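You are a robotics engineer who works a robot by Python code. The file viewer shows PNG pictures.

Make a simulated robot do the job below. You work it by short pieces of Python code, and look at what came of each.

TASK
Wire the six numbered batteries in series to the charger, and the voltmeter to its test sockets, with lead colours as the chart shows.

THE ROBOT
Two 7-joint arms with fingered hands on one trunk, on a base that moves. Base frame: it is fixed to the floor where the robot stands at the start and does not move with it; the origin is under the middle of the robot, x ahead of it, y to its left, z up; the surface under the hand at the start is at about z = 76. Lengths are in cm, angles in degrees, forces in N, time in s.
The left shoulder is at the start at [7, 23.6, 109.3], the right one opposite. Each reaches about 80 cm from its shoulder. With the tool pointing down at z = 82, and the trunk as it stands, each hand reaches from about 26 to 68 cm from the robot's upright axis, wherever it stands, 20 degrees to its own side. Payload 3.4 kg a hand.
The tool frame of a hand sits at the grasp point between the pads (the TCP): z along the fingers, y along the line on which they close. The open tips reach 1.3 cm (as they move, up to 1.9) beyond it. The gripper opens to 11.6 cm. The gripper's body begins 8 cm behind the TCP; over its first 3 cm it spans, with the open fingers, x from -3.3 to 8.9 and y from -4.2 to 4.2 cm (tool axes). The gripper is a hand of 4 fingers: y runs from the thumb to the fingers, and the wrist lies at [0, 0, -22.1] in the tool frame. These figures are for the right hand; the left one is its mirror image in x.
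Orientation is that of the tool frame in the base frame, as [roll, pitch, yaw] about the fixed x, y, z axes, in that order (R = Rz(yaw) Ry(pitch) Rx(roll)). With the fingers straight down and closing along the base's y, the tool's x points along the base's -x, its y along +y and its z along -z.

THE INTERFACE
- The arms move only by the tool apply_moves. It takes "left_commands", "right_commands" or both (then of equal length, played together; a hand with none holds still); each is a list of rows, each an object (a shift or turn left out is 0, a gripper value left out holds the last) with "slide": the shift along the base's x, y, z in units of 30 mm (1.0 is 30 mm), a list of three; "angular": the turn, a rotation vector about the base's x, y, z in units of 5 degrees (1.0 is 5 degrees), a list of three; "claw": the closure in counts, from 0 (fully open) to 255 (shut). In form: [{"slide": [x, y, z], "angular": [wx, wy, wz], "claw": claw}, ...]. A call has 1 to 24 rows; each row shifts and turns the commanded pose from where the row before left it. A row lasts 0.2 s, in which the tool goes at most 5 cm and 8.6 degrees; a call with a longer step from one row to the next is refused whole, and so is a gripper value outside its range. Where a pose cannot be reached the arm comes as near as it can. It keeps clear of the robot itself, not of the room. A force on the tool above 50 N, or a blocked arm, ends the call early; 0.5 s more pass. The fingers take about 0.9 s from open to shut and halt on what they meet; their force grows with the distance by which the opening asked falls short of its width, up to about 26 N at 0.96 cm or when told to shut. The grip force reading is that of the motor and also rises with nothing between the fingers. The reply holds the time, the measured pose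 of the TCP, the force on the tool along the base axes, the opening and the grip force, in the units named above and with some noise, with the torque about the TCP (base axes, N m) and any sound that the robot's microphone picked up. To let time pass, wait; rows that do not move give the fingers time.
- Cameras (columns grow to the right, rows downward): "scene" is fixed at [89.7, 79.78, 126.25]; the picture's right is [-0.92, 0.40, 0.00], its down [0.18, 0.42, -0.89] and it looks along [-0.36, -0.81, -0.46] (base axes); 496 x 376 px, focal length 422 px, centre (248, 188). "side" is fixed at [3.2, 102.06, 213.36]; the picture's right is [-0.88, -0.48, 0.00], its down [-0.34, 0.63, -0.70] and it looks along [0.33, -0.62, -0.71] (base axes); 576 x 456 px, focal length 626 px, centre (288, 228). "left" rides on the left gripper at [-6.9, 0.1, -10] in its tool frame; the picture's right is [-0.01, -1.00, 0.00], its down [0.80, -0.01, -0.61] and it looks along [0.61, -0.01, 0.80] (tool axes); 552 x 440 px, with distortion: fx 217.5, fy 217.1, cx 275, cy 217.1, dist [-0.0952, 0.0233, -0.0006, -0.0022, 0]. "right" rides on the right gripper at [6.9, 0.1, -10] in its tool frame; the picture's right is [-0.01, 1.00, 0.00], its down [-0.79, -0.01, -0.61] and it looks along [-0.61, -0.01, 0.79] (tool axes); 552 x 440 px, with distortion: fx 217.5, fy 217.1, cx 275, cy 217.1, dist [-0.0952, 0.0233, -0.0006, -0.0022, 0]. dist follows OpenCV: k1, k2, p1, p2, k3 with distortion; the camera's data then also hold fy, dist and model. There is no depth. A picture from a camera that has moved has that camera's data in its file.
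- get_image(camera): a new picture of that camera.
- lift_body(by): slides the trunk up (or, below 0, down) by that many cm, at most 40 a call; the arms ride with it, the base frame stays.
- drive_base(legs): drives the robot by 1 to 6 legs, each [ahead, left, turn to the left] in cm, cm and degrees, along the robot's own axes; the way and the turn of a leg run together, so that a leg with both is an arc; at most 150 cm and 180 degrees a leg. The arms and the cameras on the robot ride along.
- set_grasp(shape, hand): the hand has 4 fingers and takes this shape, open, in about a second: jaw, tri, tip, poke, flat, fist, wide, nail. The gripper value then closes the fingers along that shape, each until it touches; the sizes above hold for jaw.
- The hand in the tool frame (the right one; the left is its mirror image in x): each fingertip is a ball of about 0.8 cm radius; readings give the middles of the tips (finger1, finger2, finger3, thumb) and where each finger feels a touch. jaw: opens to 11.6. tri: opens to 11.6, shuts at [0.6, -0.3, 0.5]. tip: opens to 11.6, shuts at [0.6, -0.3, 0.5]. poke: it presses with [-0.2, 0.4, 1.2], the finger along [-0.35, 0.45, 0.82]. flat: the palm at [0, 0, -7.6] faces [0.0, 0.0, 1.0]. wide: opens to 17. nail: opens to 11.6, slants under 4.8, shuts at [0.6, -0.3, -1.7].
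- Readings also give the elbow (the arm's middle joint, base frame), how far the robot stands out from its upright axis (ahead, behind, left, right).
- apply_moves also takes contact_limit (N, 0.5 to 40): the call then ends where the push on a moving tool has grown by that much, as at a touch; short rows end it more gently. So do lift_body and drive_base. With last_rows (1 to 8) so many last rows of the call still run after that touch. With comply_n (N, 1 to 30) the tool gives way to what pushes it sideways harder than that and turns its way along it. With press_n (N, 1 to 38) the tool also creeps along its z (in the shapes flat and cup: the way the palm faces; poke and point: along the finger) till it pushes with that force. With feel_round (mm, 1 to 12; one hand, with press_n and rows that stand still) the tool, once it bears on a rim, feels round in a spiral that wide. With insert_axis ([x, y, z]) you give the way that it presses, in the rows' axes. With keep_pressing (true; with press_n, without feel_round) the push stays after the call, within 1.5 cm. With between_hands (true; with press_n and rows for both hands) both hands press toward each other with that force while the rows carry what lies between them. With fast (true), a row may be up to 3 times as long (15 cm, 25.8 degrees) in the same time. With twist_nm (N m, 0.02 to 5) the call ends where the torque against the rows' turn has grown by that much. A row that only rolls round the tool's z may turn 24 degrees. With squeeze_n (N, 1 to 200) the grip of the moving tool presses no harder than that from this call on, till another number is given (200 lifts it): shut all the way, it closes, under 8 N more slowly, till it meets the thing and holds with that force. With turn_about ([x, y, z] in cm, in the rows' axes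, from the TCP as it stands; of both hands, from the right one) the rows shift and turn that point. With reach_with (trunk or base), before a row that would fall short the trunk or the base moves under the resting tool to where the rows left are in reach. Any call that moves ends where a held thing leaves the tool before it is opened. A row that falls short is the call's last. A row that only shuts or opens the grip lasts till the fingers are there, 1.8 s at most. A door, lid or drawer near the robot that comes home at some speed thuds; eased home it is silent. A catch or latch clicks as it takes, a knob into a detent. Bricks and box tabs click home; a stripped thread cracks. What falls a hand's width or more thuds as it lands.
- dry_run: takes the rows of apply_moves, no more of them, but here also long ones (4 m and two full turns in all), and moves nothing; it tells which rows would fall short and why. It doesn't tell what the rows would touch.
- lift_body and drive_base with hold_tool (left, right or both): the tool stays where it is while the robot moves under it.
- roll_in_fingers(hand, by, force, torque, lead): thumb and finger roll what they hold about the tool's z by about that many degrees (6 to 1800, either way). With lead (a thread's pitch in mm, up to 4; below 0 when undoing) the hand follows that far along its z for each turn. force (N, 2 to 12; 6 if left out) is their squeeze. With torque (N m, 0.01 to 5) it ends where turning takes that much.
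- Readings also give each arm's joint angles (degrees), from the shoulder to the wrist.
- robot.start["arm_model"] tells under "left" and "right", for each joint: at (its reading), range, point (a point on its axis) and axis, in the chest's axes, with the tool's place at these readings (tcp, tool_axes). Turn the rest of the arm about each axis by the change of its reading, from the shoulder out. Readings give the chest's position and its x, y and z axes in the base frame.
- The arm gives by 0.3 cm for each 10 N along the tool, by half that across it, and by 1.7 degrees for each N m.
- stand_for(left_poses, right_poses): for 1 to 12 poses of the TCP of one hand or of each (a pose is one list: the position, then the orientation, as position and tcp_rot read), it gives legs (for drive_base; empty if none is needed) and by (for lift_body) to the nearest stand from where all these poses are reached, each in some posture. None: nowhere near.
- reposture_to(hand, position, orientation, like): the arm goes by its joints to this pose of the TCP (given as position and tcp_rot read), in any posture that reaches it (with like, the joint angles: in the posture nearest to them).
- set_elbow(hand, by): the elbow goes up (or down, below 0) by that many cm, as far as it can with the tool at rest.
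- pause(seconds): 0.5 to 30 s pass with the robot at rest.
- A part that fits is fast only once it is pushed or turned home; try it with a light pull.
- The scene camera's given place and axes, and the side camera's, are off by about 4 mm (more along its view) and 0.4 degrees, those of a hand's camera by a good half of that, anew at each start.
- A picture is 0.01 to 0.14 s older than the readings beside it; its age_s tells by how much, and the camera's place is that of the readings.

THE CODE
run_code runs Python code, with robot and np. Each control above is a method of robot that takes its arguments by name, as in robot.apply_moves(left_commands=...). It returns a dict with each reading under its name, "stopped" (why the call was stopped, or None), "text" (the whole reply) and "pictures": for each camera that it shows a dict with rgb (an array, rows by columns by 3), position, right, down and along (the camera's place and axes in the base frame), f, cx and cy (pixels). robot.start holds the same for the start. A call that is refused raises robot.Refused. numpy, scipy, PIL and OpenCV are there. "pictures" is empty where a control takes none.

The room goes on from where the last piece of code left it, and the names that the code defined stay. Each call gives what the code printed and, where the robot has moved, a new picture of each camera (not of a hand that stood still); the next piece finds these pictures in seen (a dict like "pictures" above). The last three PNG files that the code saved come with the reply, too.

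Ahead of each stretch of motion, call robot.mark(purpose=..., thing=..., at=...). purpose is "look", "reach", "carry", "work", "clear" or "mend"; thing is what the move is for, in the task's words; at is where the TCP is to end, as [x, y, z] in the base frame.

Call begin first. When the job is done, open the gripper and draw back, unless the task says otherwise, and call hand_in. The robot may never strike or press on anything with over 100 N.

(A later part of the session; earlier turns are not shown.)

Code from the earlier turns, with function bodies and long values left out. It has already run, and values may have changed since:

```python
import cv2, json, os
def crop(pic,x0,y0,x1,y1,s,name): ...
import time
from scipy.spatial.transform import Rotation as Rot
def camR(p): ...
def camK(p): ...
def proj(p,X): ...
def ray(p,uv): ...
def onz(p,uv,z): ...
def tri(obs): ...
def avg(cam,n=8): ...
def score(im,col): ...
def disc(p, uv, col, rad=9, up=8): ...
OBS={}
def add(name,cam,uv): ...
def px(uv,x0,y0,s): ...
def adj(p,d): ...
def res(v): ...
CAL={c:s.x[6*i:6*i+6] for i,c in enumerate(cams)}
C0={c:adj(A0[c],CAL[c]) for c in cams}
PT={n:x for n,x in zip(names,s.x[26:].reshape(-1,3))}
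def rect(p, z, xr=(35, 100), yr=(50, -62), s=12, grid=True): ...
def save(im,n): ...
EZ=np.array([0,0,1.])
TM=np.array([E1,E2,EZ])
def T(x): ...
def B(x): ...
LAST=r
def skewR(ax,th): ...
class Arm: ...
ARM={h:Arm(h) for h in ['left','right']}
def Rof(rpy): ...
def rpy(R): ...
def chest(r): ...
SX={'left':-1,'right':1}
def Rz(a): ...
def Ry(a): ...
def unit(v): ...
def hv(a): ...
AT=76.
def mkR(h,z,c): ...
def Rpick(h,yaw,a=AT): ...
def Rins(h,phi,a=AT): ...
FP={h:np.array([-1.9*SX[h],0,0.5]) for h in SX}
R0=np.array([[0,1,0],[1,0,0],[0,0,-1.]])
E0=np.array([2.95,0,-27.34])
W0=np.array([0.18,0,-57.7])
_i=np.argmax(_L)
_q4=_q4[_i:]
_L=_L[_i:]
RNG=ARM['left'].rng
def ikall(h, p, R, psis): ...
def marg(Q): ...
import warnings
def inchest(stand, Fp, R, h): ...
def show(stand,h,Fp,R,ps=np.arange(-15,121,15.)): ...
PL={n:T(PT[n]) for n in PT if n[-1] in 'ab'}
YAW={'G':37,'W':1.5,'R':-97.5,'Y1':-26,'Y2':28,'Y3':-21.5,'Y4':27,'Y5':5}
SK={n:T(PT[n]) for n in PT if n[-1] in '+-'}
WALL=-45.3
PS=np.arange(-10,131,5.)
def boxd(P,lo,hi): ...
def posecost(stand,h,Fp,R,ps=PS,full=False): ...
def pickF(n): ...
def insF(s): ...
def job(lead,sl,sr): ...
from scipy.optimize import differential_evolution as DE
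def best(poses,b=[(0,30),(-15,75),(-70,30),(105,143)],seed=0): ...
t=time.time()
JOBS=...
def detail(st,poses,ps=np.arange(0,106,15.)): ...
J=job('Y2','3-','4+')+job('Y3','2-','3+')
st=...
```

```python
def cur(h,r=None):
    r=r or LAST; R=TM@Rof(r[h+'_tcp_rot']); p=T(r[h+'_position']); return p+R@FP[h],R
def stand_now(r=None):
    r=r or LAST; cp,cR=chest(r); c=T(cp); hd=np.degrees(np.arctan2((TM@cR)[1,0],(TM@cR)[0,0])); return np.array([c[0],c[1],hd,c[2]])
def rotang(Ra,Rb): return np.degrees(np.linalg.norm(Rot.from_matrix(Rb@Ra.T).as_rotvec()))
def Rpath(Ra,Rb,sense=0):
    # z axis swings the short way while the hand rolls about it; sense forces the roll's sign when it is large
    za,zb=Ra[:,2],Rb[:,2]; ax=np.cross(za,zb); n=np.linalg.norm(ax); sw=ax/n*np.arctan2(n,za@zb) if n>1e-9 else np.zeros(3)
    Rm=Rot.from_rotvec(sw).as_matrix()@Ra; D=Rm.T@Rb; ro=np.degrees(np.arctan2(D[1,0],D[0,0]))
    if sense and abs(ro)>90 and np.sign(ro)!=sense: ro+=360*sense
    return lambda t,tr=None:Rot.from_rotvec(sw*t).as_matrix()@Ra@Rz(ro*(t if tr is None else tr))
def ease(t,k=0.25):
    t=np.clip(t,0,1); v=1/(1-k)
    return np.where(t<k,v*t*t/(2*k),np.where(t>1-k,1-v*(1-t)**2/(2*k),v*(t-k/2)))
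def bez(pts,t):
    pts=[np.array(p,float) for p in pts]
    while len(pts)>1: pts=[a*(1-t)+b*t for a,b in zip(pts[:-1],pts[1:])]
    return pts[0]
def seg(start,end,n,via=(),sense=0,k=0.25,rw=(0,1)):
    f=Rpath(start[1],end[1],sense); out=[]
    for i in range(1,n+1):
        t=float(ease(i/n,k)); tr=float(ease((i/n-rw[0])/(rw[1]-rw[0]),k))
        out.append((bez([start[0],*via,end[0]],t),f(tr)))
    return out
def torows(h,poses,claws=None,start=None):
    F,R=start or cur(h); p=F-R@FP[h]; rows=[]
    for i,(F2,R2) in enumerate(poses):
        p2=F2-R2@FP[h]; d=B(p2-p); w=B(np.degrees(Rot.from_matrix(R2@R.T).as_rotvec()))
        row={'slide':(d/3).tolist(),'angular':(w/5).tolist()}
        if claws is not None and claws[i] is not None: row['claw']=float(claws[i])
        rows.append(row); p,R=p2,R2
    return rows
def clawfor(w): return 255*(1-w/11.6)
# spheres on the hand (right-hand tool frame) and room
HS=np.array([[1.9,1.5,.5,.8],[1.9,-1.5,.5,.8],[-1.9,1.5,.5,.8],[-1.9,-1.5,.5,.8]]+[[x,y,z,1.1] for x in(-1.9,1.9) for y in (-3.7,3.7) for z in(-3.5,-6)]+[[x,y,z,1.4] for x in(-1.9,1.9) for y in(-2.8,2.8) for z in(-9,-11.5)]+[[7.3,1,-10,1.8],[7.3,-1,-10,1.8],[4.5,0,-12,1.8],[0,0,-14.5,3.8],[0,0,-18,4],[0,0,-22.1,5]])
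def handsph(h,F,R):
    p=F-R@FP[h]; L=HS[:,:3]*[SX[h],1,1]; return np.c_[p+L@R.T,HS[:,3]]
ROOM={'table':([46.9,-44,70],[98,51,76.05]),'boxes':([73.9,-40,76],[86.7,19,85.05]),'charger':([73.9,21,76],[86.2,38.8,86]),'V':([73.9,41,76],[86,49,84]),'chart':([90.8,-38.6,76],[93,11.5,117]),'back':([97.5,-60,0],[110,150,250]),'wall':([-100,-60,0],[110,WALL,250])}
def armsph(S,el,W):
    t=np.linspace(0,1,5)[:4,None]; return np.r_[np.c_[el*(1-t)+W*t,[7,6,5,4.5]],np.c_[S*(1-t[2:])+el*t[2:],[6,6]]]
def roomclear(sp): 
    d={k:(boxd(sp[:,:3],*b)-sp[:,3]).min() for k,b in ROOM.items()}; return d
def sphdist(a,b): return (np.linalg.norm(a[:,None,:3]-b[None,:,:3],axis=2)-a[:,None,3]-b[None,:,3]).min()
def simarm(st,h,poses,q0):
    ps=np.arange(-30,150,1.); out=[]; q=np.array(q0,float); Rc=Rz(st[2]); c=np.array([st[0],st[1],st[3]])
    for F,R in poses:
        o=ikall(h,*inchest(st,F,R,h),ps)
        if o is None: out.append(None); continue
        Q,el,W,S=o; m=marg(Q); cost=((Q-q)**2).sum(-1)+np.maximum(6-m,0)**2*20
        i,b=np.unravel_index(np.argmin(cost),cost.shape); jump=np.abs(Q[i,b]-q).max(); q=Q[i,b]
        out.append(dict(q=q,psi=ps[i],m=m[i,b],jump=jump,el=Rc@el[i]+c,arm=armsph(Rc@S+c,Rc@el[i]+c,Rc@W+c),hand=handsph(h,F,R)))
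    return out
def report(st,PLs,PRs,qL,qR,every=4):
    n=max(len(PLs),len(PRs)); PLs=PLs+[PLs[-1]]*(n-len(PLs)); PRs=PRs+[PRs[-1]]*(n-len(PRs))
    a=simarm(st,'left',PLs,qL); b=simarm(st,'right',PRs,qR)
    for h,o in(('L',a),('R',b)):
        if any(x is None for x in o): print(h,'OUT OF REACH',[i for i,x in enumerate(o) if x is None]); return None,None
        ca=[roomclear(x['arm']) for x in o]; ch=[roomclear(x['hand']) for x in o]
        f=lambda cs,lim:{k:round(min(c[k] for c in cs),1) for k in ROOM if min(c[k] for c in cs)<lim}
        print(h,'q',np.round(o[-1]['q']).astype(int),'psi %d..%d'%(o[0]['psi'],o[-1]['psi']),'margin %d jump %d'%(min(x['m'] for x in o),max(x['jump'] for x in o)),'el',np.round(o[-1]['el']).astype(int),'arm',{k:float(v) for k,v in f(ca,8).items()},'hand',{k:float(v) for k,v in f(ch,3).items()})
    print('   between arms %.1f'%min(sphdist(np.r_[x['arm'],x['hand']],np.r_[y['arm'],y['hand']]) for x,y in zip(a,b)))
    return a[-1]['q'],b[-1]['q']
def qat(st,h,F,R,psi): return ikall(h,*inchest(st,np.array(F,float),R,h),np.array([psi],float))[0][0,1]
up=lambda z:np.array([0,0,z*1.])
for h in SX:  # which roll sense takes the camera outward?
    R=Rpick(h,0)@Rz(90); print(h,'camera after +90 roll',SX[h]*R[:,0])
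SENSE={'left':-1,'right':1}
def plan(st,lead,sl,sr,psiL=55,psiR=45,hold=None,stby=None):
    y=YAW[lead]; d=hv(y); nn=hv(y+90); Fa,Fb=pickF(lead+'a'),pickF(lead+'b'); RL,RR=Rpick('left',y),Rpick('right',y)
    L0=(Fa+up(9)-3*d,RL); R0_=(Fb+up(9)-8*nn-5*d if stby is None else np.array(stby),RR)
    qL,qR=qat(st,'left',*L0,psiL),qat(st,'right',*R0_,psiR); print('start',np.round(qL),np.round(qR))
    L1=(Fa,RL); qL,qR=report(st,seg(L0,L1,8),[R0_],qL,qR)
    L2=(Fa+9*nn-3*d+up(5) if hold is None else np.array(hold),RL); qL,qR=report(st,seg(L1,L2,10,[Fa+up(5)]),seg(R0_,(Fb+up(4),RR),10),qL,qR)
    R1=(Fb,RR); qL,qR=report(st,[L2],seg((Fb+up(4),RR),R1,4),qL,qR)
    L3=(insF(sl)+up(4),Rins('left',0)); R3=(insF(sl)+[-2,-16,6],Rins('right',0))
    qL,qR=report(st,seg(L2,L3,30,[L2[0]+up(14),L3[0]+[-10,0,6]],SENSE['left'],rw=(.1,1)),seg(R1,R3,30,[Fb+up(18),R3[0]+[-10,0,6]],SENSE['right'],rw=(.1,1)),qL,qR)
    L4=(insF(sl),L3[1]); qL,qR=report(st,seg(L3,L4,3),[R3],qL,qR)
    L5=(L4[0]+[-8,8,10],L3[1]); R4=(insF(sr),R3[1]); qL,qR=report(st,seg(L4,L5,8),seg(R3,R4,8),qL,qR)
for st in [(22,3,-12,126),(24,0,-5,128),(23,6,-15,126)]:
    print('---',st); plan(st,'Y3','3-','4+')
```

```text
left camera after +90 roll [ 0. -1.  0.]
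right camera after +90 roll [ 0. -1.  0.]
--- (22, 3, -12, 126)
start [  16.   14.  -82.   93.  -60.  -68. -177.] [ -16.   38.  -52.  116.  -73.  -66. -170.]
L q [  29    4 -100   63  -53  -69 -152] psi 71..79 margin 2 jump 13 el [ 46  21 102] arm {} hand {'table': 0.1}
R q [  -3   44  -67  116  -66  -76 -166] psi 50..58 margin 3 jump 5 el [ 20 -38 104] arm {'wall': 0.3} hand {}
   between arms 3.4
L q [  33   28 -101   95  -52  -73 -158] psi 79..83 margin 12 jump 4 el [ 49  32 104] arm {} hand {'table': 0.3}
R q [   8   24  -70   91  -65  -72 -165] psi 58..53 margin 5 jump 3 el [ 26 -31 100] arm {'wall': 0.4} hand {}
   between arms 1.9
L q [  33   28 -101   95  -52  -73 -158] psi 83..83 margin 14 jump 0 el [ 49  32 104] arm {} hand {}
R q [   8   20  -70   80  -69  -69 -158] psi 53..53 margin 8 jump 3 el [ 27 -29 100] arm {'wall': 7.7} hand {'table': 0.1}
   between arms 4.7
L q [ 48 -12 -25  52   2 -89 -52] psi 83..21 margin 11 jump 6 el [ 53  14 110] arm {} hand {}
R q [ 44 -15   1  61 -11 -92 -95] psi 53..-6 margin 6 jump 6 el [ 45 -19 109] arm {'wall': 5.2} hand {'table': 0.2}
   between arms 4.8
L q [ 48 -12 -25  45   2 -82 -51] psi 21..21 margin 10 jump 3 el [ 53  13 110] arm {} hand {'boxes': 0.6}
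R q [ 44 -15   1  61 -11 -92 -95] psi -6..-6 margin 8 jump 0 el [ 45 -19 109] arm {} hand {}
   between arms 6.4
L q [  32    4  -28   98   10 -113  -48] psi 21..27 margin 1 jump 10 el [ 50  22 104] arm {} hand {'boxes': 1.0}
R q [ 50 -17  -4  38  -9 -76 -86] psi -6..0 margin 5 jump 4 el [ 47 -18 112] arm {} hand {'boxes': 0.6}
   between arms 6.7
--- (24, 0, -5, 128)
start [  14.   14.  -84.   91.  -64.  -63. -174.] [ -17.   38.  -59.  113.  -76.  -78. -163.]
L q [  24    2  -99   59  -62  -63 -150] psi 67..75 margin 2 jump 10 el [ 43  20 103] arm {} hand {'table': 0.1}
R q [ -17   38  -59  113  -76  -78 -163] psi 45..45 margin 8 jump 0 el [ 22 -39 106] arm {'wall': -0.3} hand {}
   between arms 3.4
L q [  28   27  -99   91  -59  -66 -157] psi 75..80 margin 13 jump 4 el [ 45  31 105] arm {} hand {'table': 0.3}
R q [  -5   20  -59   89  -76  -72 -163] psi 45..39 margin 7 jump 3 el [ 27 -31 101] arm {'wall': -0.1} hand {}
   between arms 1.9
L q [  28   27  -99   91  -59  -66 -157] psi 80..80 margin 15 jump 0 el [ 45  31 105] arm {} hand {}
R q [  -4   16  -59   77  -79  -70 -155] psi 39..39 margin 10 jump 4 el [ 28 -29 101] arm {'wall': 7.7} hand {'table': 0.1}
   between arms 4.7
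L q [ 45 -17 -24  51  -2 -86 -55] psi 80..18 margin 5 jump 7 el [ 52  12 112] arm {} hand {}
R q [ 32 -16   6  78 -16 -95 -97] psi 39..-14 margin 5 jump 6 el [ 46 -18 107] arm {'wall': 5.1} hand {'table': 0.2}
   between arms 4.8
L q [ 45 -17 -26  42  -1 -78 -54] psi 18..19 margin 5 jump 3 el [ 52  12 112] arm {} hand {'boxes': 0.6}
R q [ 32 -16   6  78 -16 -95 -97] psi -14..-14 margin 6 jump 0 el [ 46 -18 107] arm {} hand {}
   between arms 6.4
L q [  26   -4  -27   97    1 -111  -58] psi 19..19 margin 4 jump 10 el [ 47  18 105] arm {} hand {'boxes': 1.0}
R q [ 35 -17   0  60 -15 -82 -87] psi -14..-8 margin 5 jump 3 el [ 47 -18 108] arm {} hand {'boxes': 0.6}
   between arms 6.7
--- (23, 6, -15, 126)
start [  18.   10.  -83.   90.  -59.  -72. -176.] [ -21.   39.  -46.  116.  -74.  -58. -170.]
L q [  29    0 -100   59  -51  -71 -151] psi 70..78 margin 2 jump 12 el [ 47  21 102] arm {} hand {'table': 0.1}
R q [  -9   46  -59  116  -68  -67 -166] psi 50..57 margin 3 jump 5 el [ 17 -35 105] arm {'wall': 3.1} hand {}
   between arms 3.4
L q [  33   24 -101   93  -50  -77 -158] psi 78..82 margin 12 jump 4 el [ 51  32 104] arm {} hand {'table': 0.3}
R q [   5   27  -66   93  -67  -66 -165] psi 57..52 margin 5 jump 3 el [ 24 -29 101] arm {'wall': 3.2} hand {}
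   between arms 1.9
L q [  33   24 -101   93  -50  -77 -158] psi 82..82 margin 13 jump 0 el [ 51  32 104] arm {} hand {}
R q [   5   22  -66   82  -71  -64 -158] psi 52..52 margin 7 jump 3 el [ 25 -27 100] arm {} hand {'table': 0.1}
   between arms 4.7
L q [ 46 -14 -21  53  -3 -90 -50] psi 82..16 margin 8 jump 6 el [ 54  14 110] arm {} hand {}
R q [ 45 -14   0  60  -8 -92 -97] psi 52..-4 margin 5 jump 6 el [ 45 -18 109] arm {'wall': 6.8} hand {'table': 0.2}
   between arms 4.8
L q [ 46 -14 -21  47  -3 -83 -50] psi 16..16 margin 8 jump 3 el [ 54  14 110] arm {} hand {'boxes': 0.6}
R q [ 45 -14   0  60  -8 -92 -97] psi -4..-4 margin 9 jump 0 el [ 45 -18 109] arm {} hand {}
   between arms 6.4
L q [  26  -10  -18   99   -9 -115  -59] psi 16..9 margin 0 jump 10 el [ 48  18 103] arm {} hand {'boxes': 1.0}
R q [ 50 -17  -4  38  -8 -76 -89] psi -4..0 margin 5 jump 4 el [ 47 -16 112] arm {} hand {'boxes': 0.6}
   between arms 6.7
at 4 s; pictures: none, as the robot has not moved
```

```python
for st in [(25,2,-10,132),(24,1,-8.3,131),(26,2,-8.3,134)]:
    print('---',st); plan(st,'Y3','3-','4+',stby=(64,-27,83))
def jointpath(st,h,q0,q1,n=12,pr=True):
    Rc=Rz(st[2]); c=np.array([st[0],st[1],st[3]]); out=[]
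    for t in np.linspace(0,1,n+1):
        p,R,pts,_=ARM[h].fk(np.array(q0)*(1-t)+np.array(q1)*t); R=Rc@R; F=Rc@p+c+R@FP[h]; pts=pts@Rc.T+c
        sp=np.r_[armsph(pts[1],pts[3],pts[5]),handsph(h,F,R)]; out.append(sp); d=roomclear(sp); k=min(d,key=d.get)
        if pr: print('  ',np.round(F).astype(int),'el',np.round(pts[3]).astype(int),k,round(d[k],1))
    return out
print(stand_now())
st=(24,1,-8.3,131); s0=stand_now(); s0[3]=131
Fa=pickF('Y3a')
qL=qat(st,'left',Fa+up(6)-2*hv(-21.5),Rpick('left',-21.5),55); qR=qat(st,'right',(64,-27,83),Rpick('right',-21.5),40)
print(qL,qR)
jointpath(s0,'right',LAST['right_joint angles'],qR); print(); jointpath(s0,'left',LAST['left_joint angles'],qL);
```

```text
--- (25, 2, -10, 132)
start [  13.   10.  -85.   80.  -68.  -66. -166.] [ -11.   29.  -46.   90.  -80.  -54. -155.]
L q [  17   -7  -89   39  -76  -60 -140] psi 55..63 margin 6 jump 7 el [ 42  17 106] arm {} hand {'table': 0.1}
R q [ -11   29  -46   90  -80  -54 -155] psi 45..45 margin 17 jump 0 el [ 23 -33 107] arm {'wall': 5.0} hand {}
   between arms 5.2
L q [  14   22  -86   80  -71  -62 -154] psi 63..66 margin 17 jump 6 el [ 44  30 106] arm {} hand {'table': 0.3}
R q [  -8   14  -52   78  -87  -61 -155] psi 45..32 margin 16 jump 2 el [ 25 -26 105] arm {'wall': 5.1} hand {}
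   between arms 2.6
L q [  14   22  -86   80  -71  -62 -154] psi 66..66 margin 18 jump 0 el [ 44  30 106] arm {} hand {}
R q [  -4    9  -54   63  -91  -62 -146] psi 32..34 margin 18 jump 5 el [ 27 -24 105] arm {} hand {'table': 0.1}
   between arms 4.7
L q [ 38 -17 -18  53 -10 -83 -55] psi 66..9 margin 5 jump 7 el [ 52  12 113] arm {} hand {}
R q [ 32 -17   4  70 -15 -88 -98] psi 34..-12 margin 5 jump 7 el [ 45 -18 111] arm {} hand {'table': 0.2}
   between arms 4.8
L q [ 39 -17 -18  44  -9 -74 -54] psi 9..10 margin 5 jump 4 el [ 52  12 114] arm {} hand {'boxes': 0.6}
R q [ 32 -17   4  70 -15 -88 -98] psi -12..-12 margin 6 jump 0 el [ 45 -18 111] arm {} hand {}
   between arms 6.4
L q [  17   -8  -21  100   -9 -106  -61] psi 10..9 margin 6 jump 10 el [ 45  18 107] arm {} hand {'boxes': 1.0}
R q [ 38 -17  -2  47 -13 -73 -87] psi -12..-5 margin 5 jump 4 el [ 47 -18 113] arm {} hand {'boxes': 0.6}
   between arms 6.7
--- (24, 1, -8.3, 131)
start [  13.   12.  -84.   84.  -67.  -64. -168.] [ -10.   30.  -46.   92.  -77.  -57. -157.]
L q [  17   -3  -88   46  -75  -59 -143] psi 57..63 margin 5 jump 7 el [ 41  18 105] arm {} hand {'table': 0.1}
R q [ -10   30  -46   92  -77  -57 -157] psi 45..45 margin 14 jump 0 el [ 23 -35 106] arm {'wall': 3.8} hand {}
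   between arms 5.2
L q [  15   24  -84   83  -71  -59 -155] psi 63..66 margin 15 jump 5 el [ 42  31 106] arm {} hand {'table': 0.3}
R q [  -8   14  -53   80  -85  -63 -158] psi 45..32 margin 13 jump 2 el [ 25 -27 104] arm {'wall': 3.9} hand {}
   between arms 2.6
L q [  15   24  -84   83  -71  -59 -155] psi 66..66 margin 16 jump 0 el [ 42  31 106] arm {} hand {}
R q [  -4   10  -55   66  -88  -63 -148] psi 32..34 margin 15 jump 4 el [ 27 -25 104] arm {} hand {'table': 0.1}
   between arms 4.7
L q [ 41 -17 -19  50  -8 -82 -56] psi 66..11 margin 5 jump 7 el [ 52  12 113] arm {} hand {}
R q [ 33 -17   5  70 -16 -89 -97] psi 34..-13 margin 5 jump 7 el [ 45 -18 111] arm {} hand {'table': 0.2}
   between arms 4.8
L q [ 43 -17 -20  40  -6 -74 -54] psi 12..13 margin 5 jump 4 el [ 52  12 114] arm {} hand {'boxes': 0.6}
R q [ 33 -17   5  70 -16 -89 -97] psi -13..-13 margin 6 jump 0 el [ 45 -18 111] arm {} hand {}
   between arms 6.4
L q [  21   -6  -22   98   -5 -107  -61] psi 13..12 margin 6 jump 11 el [ 45  18 107] arm {} hand {'boxes': 1.0}
R q [ 39 -17  -1  48 -13 -74 -86] psi -13..-6 margin 5 jump 4 el [ 47 -18 113] arm {} hand {'boxes': 0.6}
   between arms 6.7
--- (26, 2, -8.3, 134)
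start [  12.    7.  -87.   74.  -71.  -65. -162.] [ -12.   28.  -46.   86.  -83.  -56. -149.]
L OUT OF REACH [7]
Traceback (most recent call last):
  File "code14", line 3, in <module>
    print('---',st); plan(st,'Y3','3-','4+',stby=(64,-27,83))
                     ~~~~^^^^^^^^^^^^^^^^^^^^^^^^^^^^^^^^^^^^
  File "code13", line 74, in plan
    L2=(Fa+9*nn-3*d+up(5) if hold is None else np.array(hold),RL); qL,qR=report(st,seg(L1,L2,10,[Fa+up(5)]),seg(R0_,(Fb+up(4),RR),10),qL,qR)
                                                                         ~~~~~~^^^^^^^^^^^^^^^^^^^^^^^^^^^^^^^^^^^^^^^^^^^^^^^^^^^^^^^^^^^^^
  File "code13", line 61, in report
    print(h,'q',np.round(o[-1]['q']).astype(int),'psi %d..%d'%(o[0]['psi'],o[-1]['psi']),'margin %d jump %d'%(min(x['m'] for x in o),max(x['jump'] for x in o)),'el',np.round(o[-1]['el']).astype(int),'arm',{k:float(v) for k,v in f(ca,8).items()},'hand',{k:float(v) for k,v in f(ch,3).items()})
                                                                                         ~~~~~~~~~~~~~~~~~~~^~~~~~~~~~~~~~~~~~~~~~~~~~~~~~~~~~~~~~~~~~~~~~~~~~~
ValueError: cannot convert float NaN to integer
at 4 s; pictures: none, as the robot has not moved
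```

```python
def jointpath(st,h,q0,q1,n=12,pr=True):
    Rc=Rz(st[2]); c=np.array([st[0],st[1],st[3]]); out=[]
    for t in np.linspace(0,1,n+1):
        p,R,pts,_=ARM[h].fk(np.array(q0)*(1-t)+np.array(q1)*t); R=Rc@R; F=Rc@p+c+R@FP[h]; pts=pts@Rc.T+c
        sp=np.r_[armsph(pts[1],pts[3],pts[5]),handsph(h,F,R)]; out.append(sp); d=roomclear(sp); k=min(d,key=d.get)
        if pr: print('  ',np.round(F).astype(int),'el',np.round(pts[3]).astype(int),k,round(d[k],1))
    return out
print(stand_now())
ST=np.array((24.5,2,-10,130.5)); s0=stand_now(); s0[3]=ST[3]
Fa=pickF('Y3a')
qL=qat(ST,'left',Fa+up(6)-2*hv(-21.5),Rpick('left',-21.5),55); qR=qat(ST,'right',(64,-27,83),Rpick('right',-21.5),42)
print(qL,qR)
a=jointpath(s0,'right',LAST['right_joint angles'],qR); print(); b=jointpath(s0,'left',LAST['left_joint angles'],qL)
print([round(sphdist(x,b[0]),1) for x in a]); print([round(sphdist(x,a[-1]),1) for x in b])
```

```text
[  0.22   0.02   8.29 109.31]
[  13.24    8.21  -83.68   74.44  -69.58  -63.23 -162.66] [ -12.76   28.69  -42.4    93.42  -78.92  -52.39 -158.7 ]
   [ 48  -9 126] el [ 34 -34 135] wall 3.9
   [ 48  -3 122] el [ 35 -34 132] wall 4.3
   [ 48   3 119] el [ 35 -34 128] wall 4.7
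   [ 48   8 117] el [ 35 -33 124] wall 4.9
   [ 49  11 116] el [ 34 -33 121] wall 5.1
   [ 50  13 114] el [ 32 -33 117] wall 5.2
   [ 51  13 112] el [ 30 -33 114] wall 5.2
   [ 53  12 108] el [ 27 -33 112] wall 5.1
   [ 54  10 104] el [ 24 -33 109] wall 5.0
   [55  6 99] el [ 20 -33 107] wall 4.8
   [55  0 93] el [ 16 -34 106] wall 4.6
   [52 -7 88] el [ 13 -34 106] wall 4.4
   [ 47 -15  83] el [  9 -34 106] wall 4.1

   [ 45  25 135] el [ 23  38 144] back 41.2
   [ 50  20 128] el [ 25  38 140] back 37.1
   [ 53  15 121] el [ 27  37 136] chart 32.1
   [ 56  10 115] el [ 28  36 132] chart 28.0
   [ 57   5 110] el [ 28  36 128] chart 26.4
   [ 58   1 105] el [ 28  35 124] boxes 24.1
   [ 58  -2 101] el [ 27  34 120] boxes 21.1
   [57 -5 98] el [ 25  33 116] boxes 19.2
   [56 -6 95] el [ 23  32 113] table 17.3
   [54 -6 92] el [ 21  30 110] table 14.2
   [51 -5 89] el [ 17  29 107] table 11.3
   [47 -3 86] el [ 14  28 105] table 8.6
   [42  0 83] el [ 10  26 104] table 7.8
[np.float64(25.2), np.float64(22.2), np.float64(21.0), np.float64(20.6), np.float64(21.4), np.float64(21.4), np.float64(22.9), np.float64(26.0), np.float64(30.4), np.float64(36.1), np.float64(42.9), np.float64(49.0), np.float64(50.6)]
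[np.float64(50.6), np.float64(45.5), np.float64(38.8), np.float64(32.6), np.float64(27.2), np.float64(22.8), np.float64(18.8), np.float64(14.8), np.float64(10.7), np.float64(6.7), np.float64(3.6), np.float64(3.9), np.float64(6.0)]
at 4 s; pictures: none, as the robot has not moved
```

```python
def brief(r,hs=('left','right')):
    print('t',r['time'],'stopped:',r['stopped'],'stand',stand_now(r))
    for h in hs:
        F,R=cur(h,r); print(' ',h,'F',F,'z',R[:,2],'w',r[h+'_width'],'g',r[h+'_gripper_force'],'f',T(r.get(h+'_mean force',r[h+'_ft_force'])),'q',np.round(r[h+'_joint angles']).astype(int),'el',np.round(T(r[h+'_elbow']),1))
    std=('_position','_tcp_rot','_ft_force','_wrist_torque','_width','_gripper_force','_shape','_fingertips','_joint angles','_elbow','_mean force')
    for k,v in r.items():
        if k in('stopped','text','time','pictures','trunk travel left (down, up)','robot x, y, heading','stands out','chest position','chest axes') or k.endswith(std) or 'joints allow' in k: continue
        print('   ',k,':',v)
def do(fn,**k):
    global LAST
    LAST=getattr(robot,fn)(**k); return LAST
def tcpB(h,F,R): return B(F-R@FP[h])
def mark(purpose,thing,h,F,R): robot.mark(purpose=purpose,thing=thing,at=np.round(tcpB(h,F,R),1).tolist())
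def qpose(h,q,st=None):
    st=stand_now() if st is None else st; p,R,_,_=ARM[h].fk(np.array(q)); Rc=Rz(st[2]); R=Rc@R
    return Rc@p+np.array([st[0],st[1],st[3]])+R@FP[h],R
def repost(h,q):
    F,R=qpose(h,q); return do('reposture_to',hand=h,position=tcpB(h,F,R).tolist(),orientation=rpy(TM.T@R).tolist(),like=[float(x) for x in q])
mark('reach','yellow lead','left',Fa+up(6),Rpick('left',-21.5))
brief(do('lift_body',by=float(ST[3]-stand_now()[3])))
brief(repost('right',qR),['right'])
do('set_grasp',shape='jaw',hand='left')
brief(repost('left',qL))
```

```text
t 7.0 stopped: None stand [  0.49   0.02   8.29 130.61]
  left F [ 45.77  24.82 134.45] z [-0. -0. -1.] w 3.1 g 0.0 f [-0.62  0.11 -0.1 ] q [121  29 -88  67 -70 115 -47] el [ 23.8  38.3 143.4]
  right F [ 48.38  -9.19 125.9 ] z [ 0. -0. -1.] w 11.6 g 0.0 f [-0.08 -0.11 -0.4 ] q [ 99  40 -69  98 -78 115 153] el [ 34.8 -34.3 135.3]
t 11.8 stopped: None stand [  0.3    0.05   8.29 130.47]
  right F [ 47.49 -15.24  83.2 ] z [ 0.97 -0.06 -0.24] w 11.6 g 0.1 f [ 0.23 -0.17  0.2 ] q [ -12   29  -43   94  -79  -53 -159] el [  8.6 -34.1 105.8]
t 17.9 stopped: None stand [  0.23  -0.09   8.29 130.5 ]
  left F [41.71  0.13 82.89] z [ 0.97 -0.06 -0.24] w 11.58 g 0.0 f [-0.3  -0.04  0.8 ] q [  13    9  -83   75  -70  -63 -163] el [  9.7  26.5 103.8]
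  right F [ 47.52 -15.28  83.18] z [ 0.97 -0.06 -0.24] w 11.6 g 0.1 f [-0.85  0.28 -0.3 ] q [ -12   29  -43   94  -79  -53 -159] el [  8.7 -34.  105.7]
    the right forearm leant on something, up to 5 N :
at 18 s; pictures: scene, right, left, side
```

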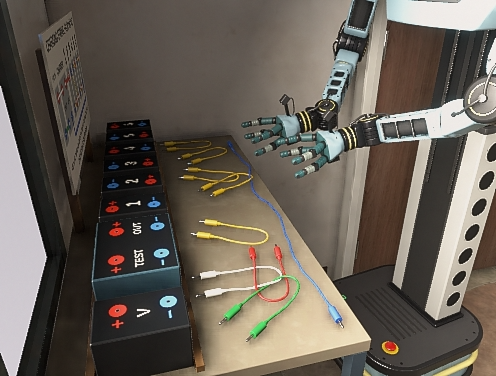

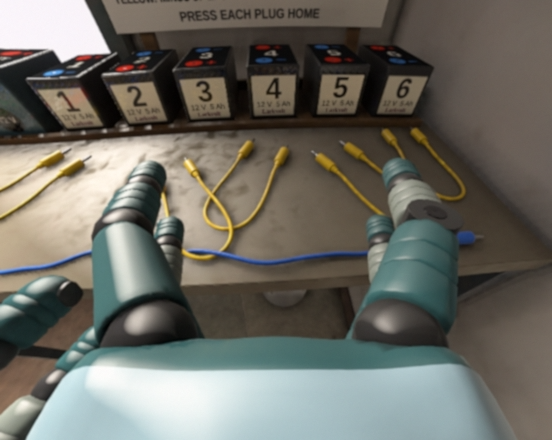

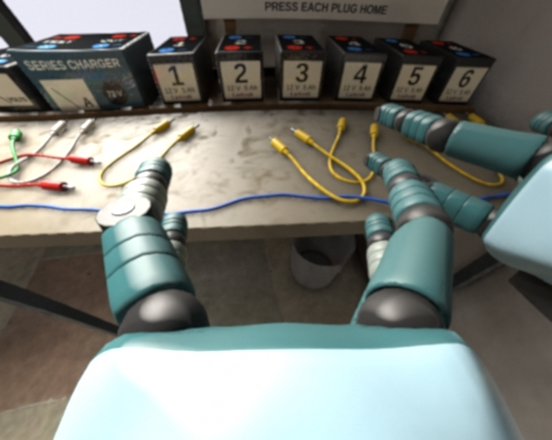

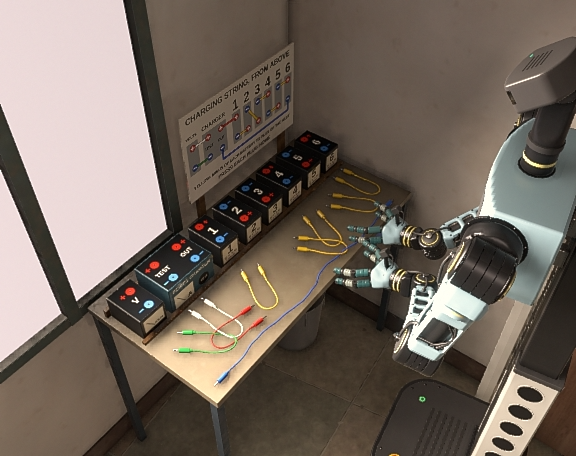

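```python
print(LAST['text'])
A1={c:avg(c,4) for c in ['scene','side','left','right']}
crop(A1['scene'],220,0,496,200,5,'a.png'); crop(A1['side'],310,150,576,400,5,'b.png'); crop(A1['right'],0,20,552,300,2.7,'c.png')
for h in SX:
    R=Rof(LAST[h+'_tcp_rot']); print(h,R.T@(A1[h]['position']-LAST[h+'_position']),camR(A1[h])@R)
```

```text
time: 17.9
left_position: [41.27, -5.88, 84.85]
left_tcp_rot: [-179.6, 76.0, 168.7]
left_ft_force: [-0.3, 0.0, 0.8]
left_wrist_torque: [-0.03, 0.0, -0.03]
left_width: 11.58
left_gripper_force: 0.0
left_shape: jaw
left_fingertips: [[-1.86, 6.59, 0.42], [1.92, 6.57, 0.48], [1.89, -6.6, 0.51], [-1.84, -6.56, 0.59]]
left_joint angles: [13.0, 8.8, -83.4, 75.4, -69.8, -62.9, -163.0]
left_elbow: [13.43, 24.82, 103.84]
right_position: [44.79, -21.96, 85.14]
right_tcp_rot: [179.5, -76.3, -11.1]
right_ft_force: [-0.8, 0.4, -0.3]
right_wrist_torque: [-0.01, -0.03, -0.03]
right_width: 11.6
right_gripper_force: 0.1
right_shape: jaw
right_fingertips: [[1.86, 6.58, 0.49], [-1.98, 6.56, 0.42], [-1.91, -6.63, 0.47], [1.85, -6.55, 0.51]]
right_joint angles: [-12.3, 28.9, -42.7, 93.6, -78.7, -52.7, -158.9]
right_elbow: [3.72, -34.88, 105.69]
the right forearm leant on something, up to 5 N
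trunk travel left (down, up): [-81.2, 12.8]
robot x, y, heading: [0.13, 0.04, -0.3]
stands out: [47.8, 26.3, 31.4, 42.9]
chest position: [0.21, -0.12, 130.5]
chest axes: [[1.0, 0.0, -0.002], [0.0, 1.0, 0.001], [0.002, -0.001, 1.0]]
left [-6.95  0.02 -9.91] [[-0.01 -1.   -0.  ]
 [ 0.79 -0.01 -0.61]
 [ 0.61 -0.01  0.79]]
right [  6.81   0.01 -10.09] [[-0.01  1.   -0.  ]
 [-0.8  -0.01 -0.61]
 [-0.61 -0.    0.8 ]]
at 18 s; pictures: a.png, b.png, c.png
```

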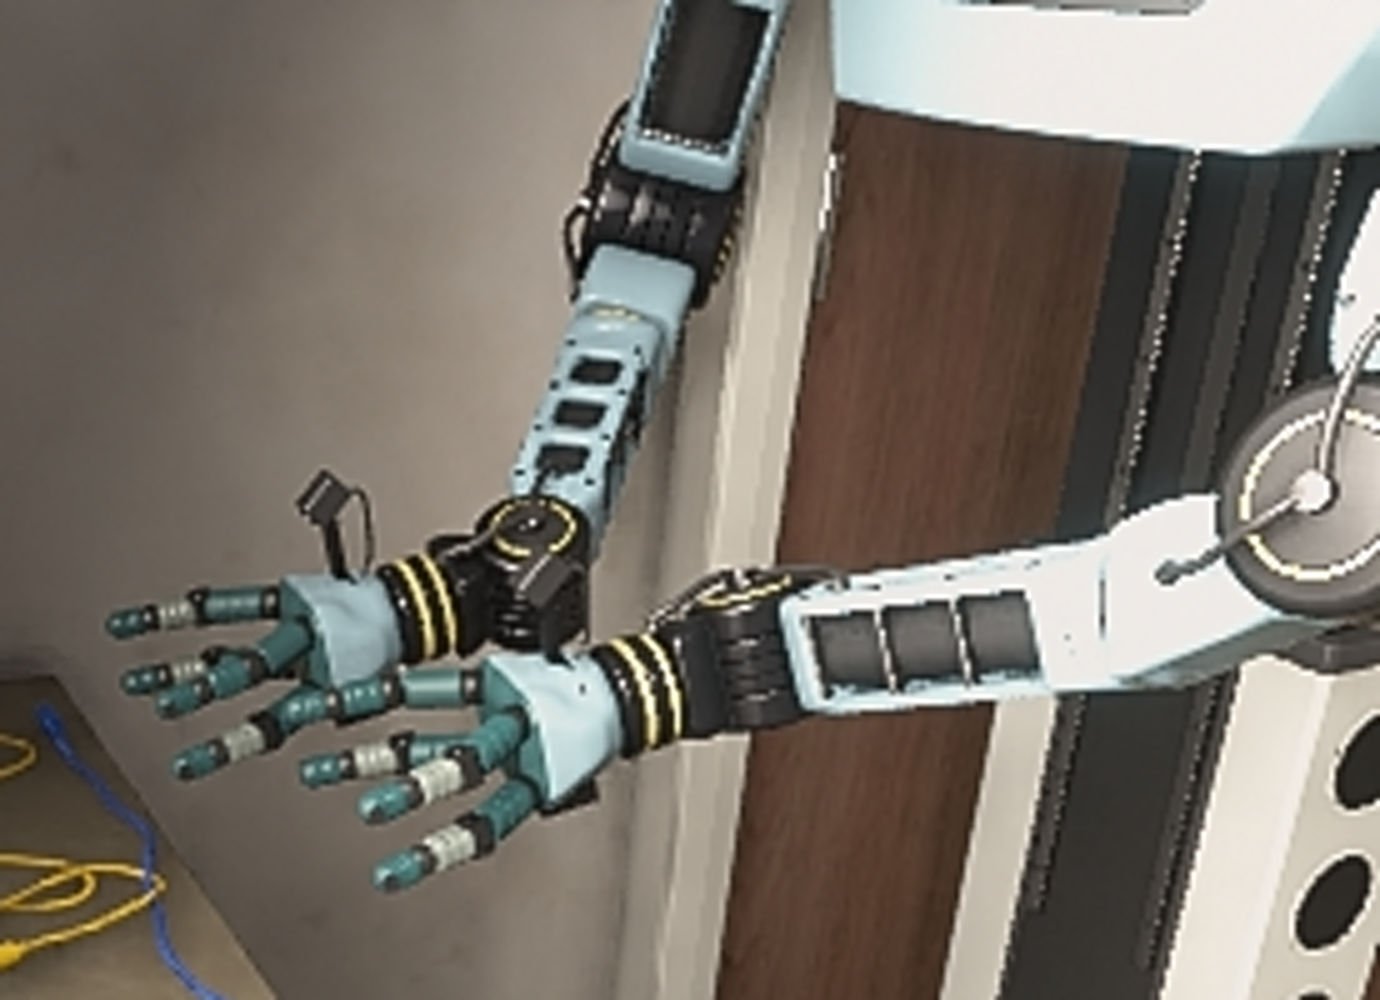

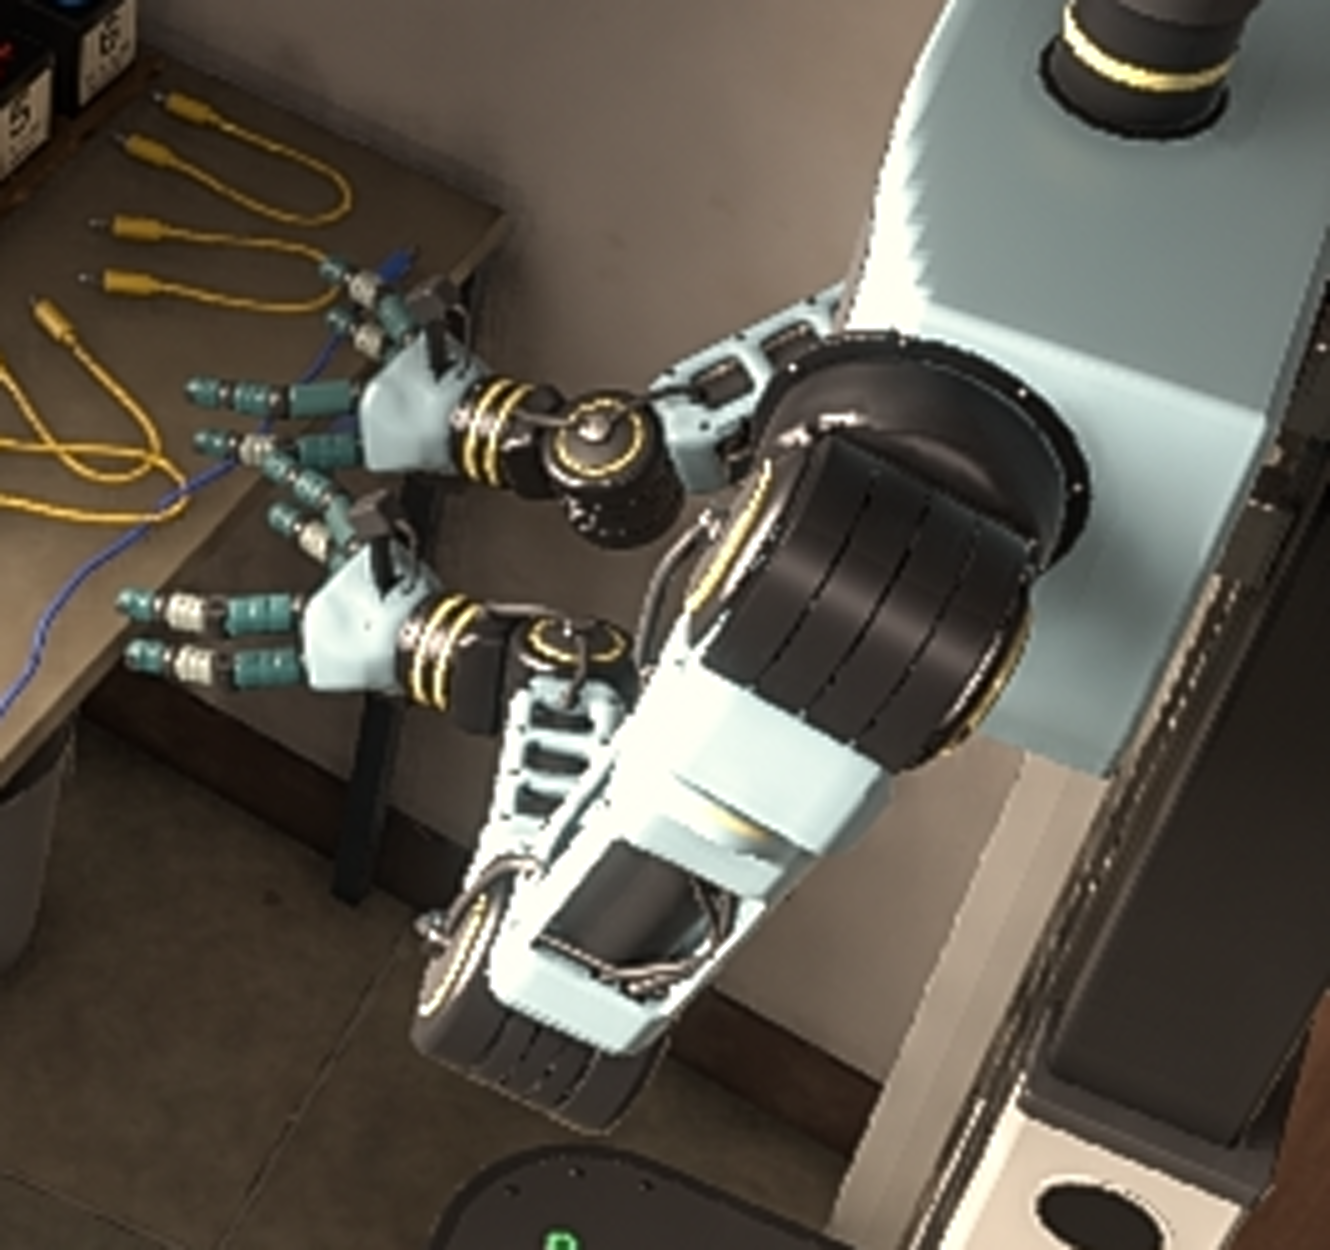

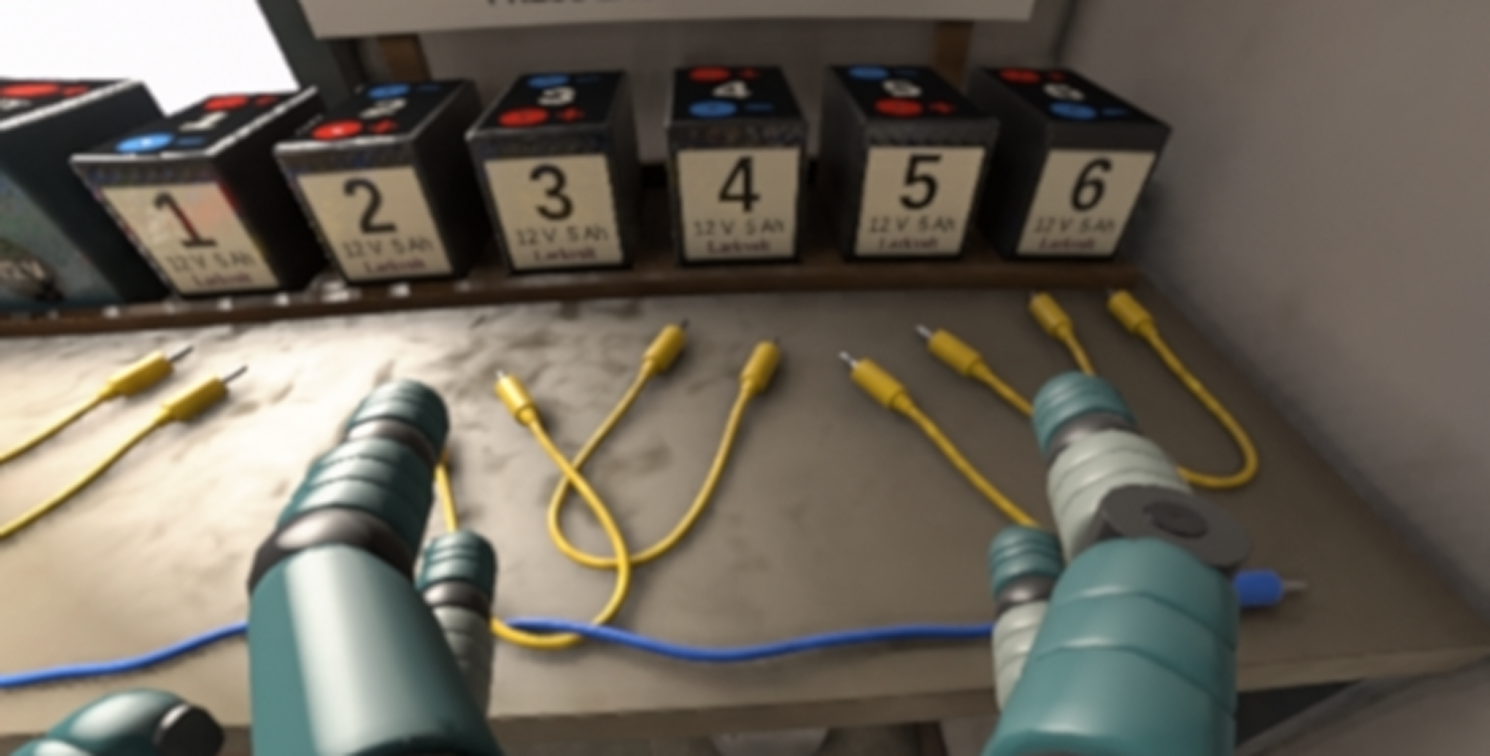

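```python
C1={c:adj(A1[c],CAL[c]) if c in('scene','side') else A1[c] for c in A1}
def vline(obs):
    A=[];b=[]
    for p,uv in obs:
        d=ray(p,uv)[0][:2]; n=np.array([-d[1],d[0]])/np.linalg.norm(d); A.append(n); b.append(n@p['position'][:2])
    x=np.linalg.lstsq(np.array(A),np.array(b),rcond=None)[0]; return T(np.r_[x,0]),np.array(A)@x-b
print('corner',vline([(C1['side'],px((724,20),0,0,2.5)),(C1['scene'],px((140,20),0,0,3)),(C1['right'],px((1070,25),0,20,2.7))]))
print('frame front edge',vline([(C1['side'],px((880,1110),310,150,5)),(C1['scene'],px((712,560),220,0,5))]))
print('frame front edge b',vline([(C1['side'],px((880,1110),310,150,5)),(C1['scene'],px((670,560),220,0,5))]))
print('frame inner edge',vline([(C1['side'],px((945,1140),310,150,5)),(C1['scene'],px((778,560),220,0,5))]))
print('skirt foot',T(onz(C1['side'],[px((640,1075),310,150,5),px((845,1175),310,150,5),px((370,925),310,150,5)],0)))
print('table edge',T(onz(C1['right'],[px((1140,272),0,20,2.7),px((1488,640),0,20,2.7)],76.05)))
def overlay(p,pts,name=None,box=None,s=3,col=(255,0,255)):
    x0,y0,x1,y1=box or (0,0,p['rgb'].shape[1],p['rgb'].shape[0])
    im=cv2.resize(p['rgb'][y0:y1,x0:x1],None,fx=s,fy=s,interpolation=cv2.INTER_CUBIC)
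    for u,v in proj(p,B(pts)): cv2.circle(im,(int(round((u-x0+.5)*s-.5)),int(round((v-y0+.5)*s-.5))),2,col,-1)
    if name: save(im,name)
    return im
pts=[[x,-45.3,z] for x in np.arange(-10,40,2) for z in (0,)]+[[8.7,y,105.7] for y in(-34,-38,-42,-45.3)]
overlay(C1['side'],pts,'a.png',(380,200,576,456),5)
overlay(C1['scene'],pts,'b.png',(280,0,496,376),3)
```

```text
corner (array([ 97.9, -45.4,   0. ]), array([ 0.04, -0.02, -0.02]))
frame front edge (array([  2.96, -33.67,   0.  ]), array([-0., -0.]))
frame front edge b (array([  3.47, -38.39,   0.  ]), array([0., 0.]))
frame inner edge (array([ -1.72, -32.99,   0.  ]), array([-0.,  0.]))
skirt foot [[ 21.18 -41.67   0.  ]
 [  4.47 -43.2    0.  ]
 [ 45.45 -41.07   0.  ]]
table edge [[ 74.88 -43.83  76.05]
 [ 46.88 -43.24  76.05]]
at 18 s; pictures: a.png, b.png
```

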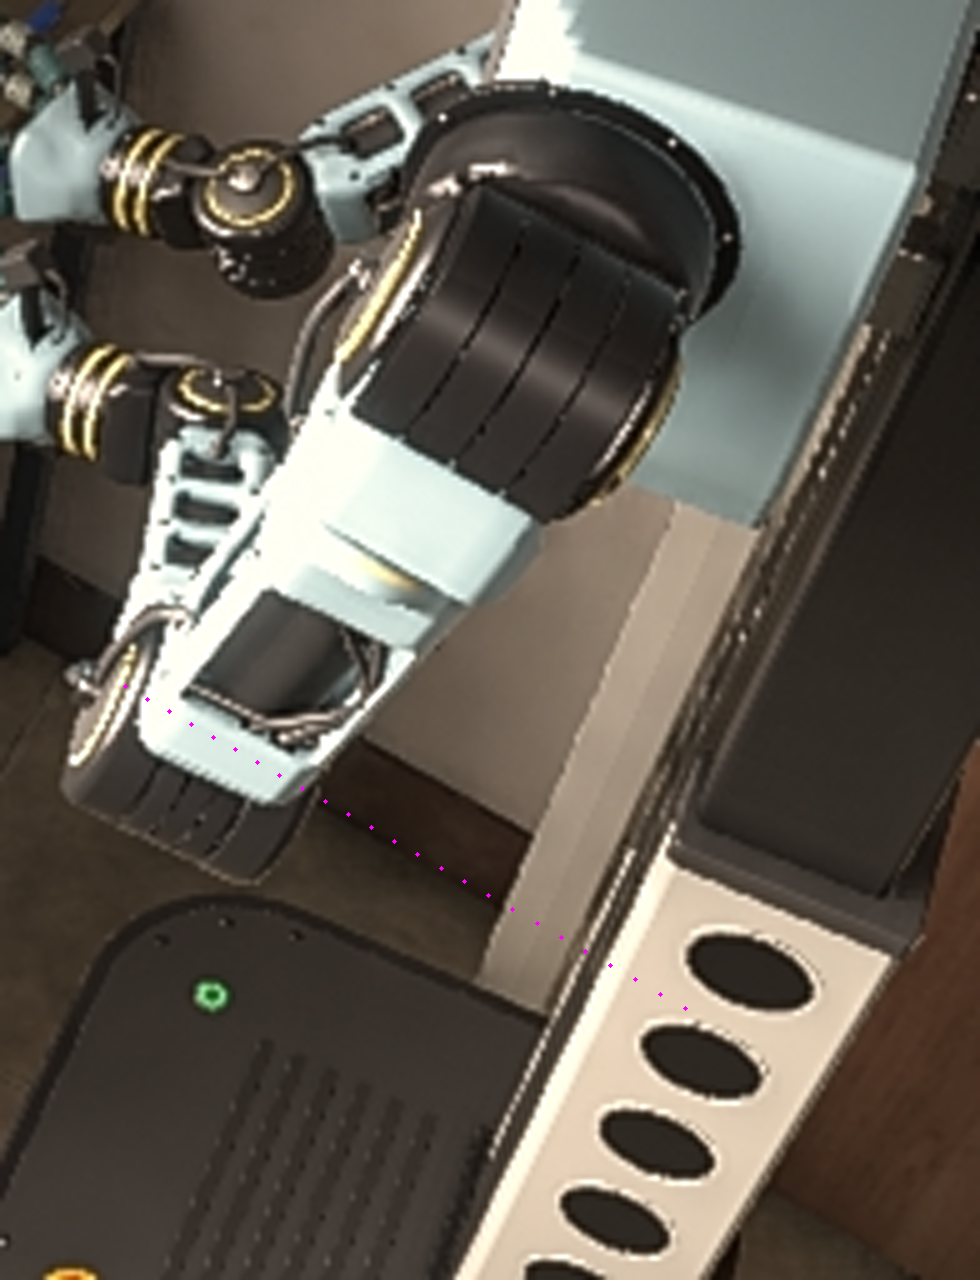

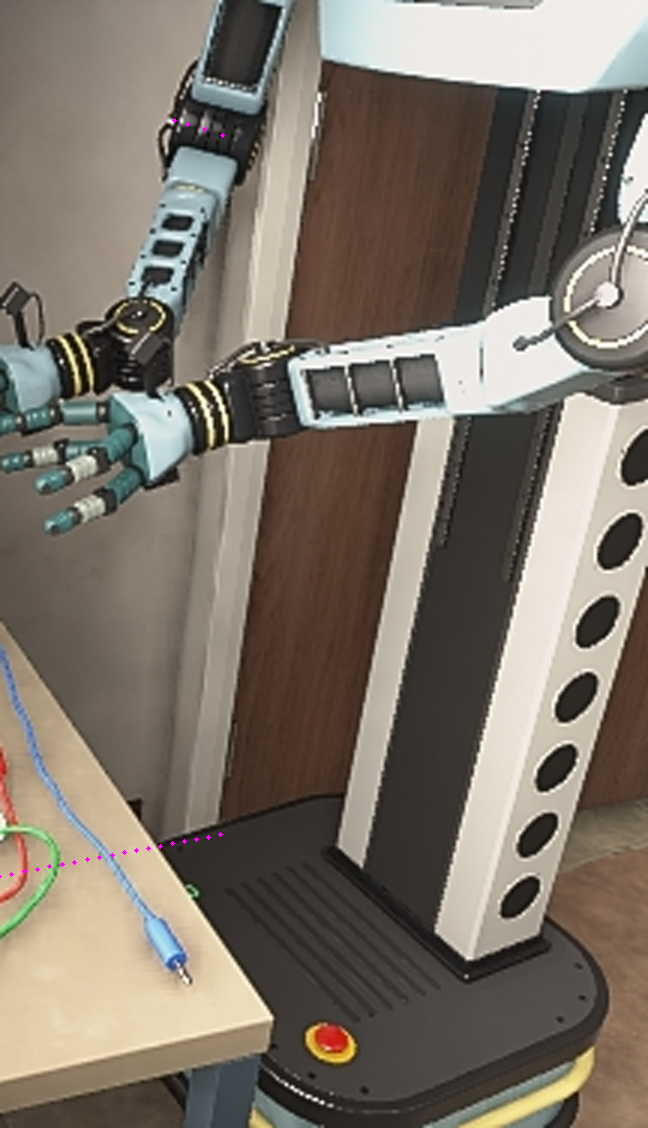

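```python
ROOM['frame']=([-8,-60,0],[4,-34,210])
def leg(target,r=None):
    s=stand_now(r); th=target[2]-s[2]; d=Rz(-s[2])@np.r_[np.array(target[:2])-s[:2],0]
    v=Rz(-th/2)@d/np.sinc(th/360); return [float(v[0]),float(v[1]),float(th)]
mark('reach','yellow lead','left',Fa+up(6),Rpick('left',-21.5))
print(leg(ST))
brief(do('drive_base',legs=[leg(ST)]))
A2={c:avg(c,4) for c in ['scene','side','left','right']}
crop(A2['left'],130,60,430,330,4,'a.png')
```

```text
[24.34430110514269, 2.46059992768224, -18.291397362478577]
t 20.2 stopped: None stand [ 24.63   1.95 -10.34 130.55]
  left F [ 63.95 -11.22  82.94] z [ 0.9  -0.37 -0.24] w 11.58 g 0.1 f [ 0.   -0.71 -0.6 ] q [  13    9  -83   75  -70  -63 -163] el [ 42.5  24.2 103.9]
  right F [ 64.39 -27.38  83.04] z [ 0.9  -0.36 -0.24] w 11.6 g 0.1 f [0.58 0.19 0.9 ] q [ -12   29  -42   94  -78  -52 -159] el [ 21.7 -33.2 105.5]
    the right forearm leant on something, up to 7 N :
at 20 s; pictures: scene, right, left, side, a.png
```

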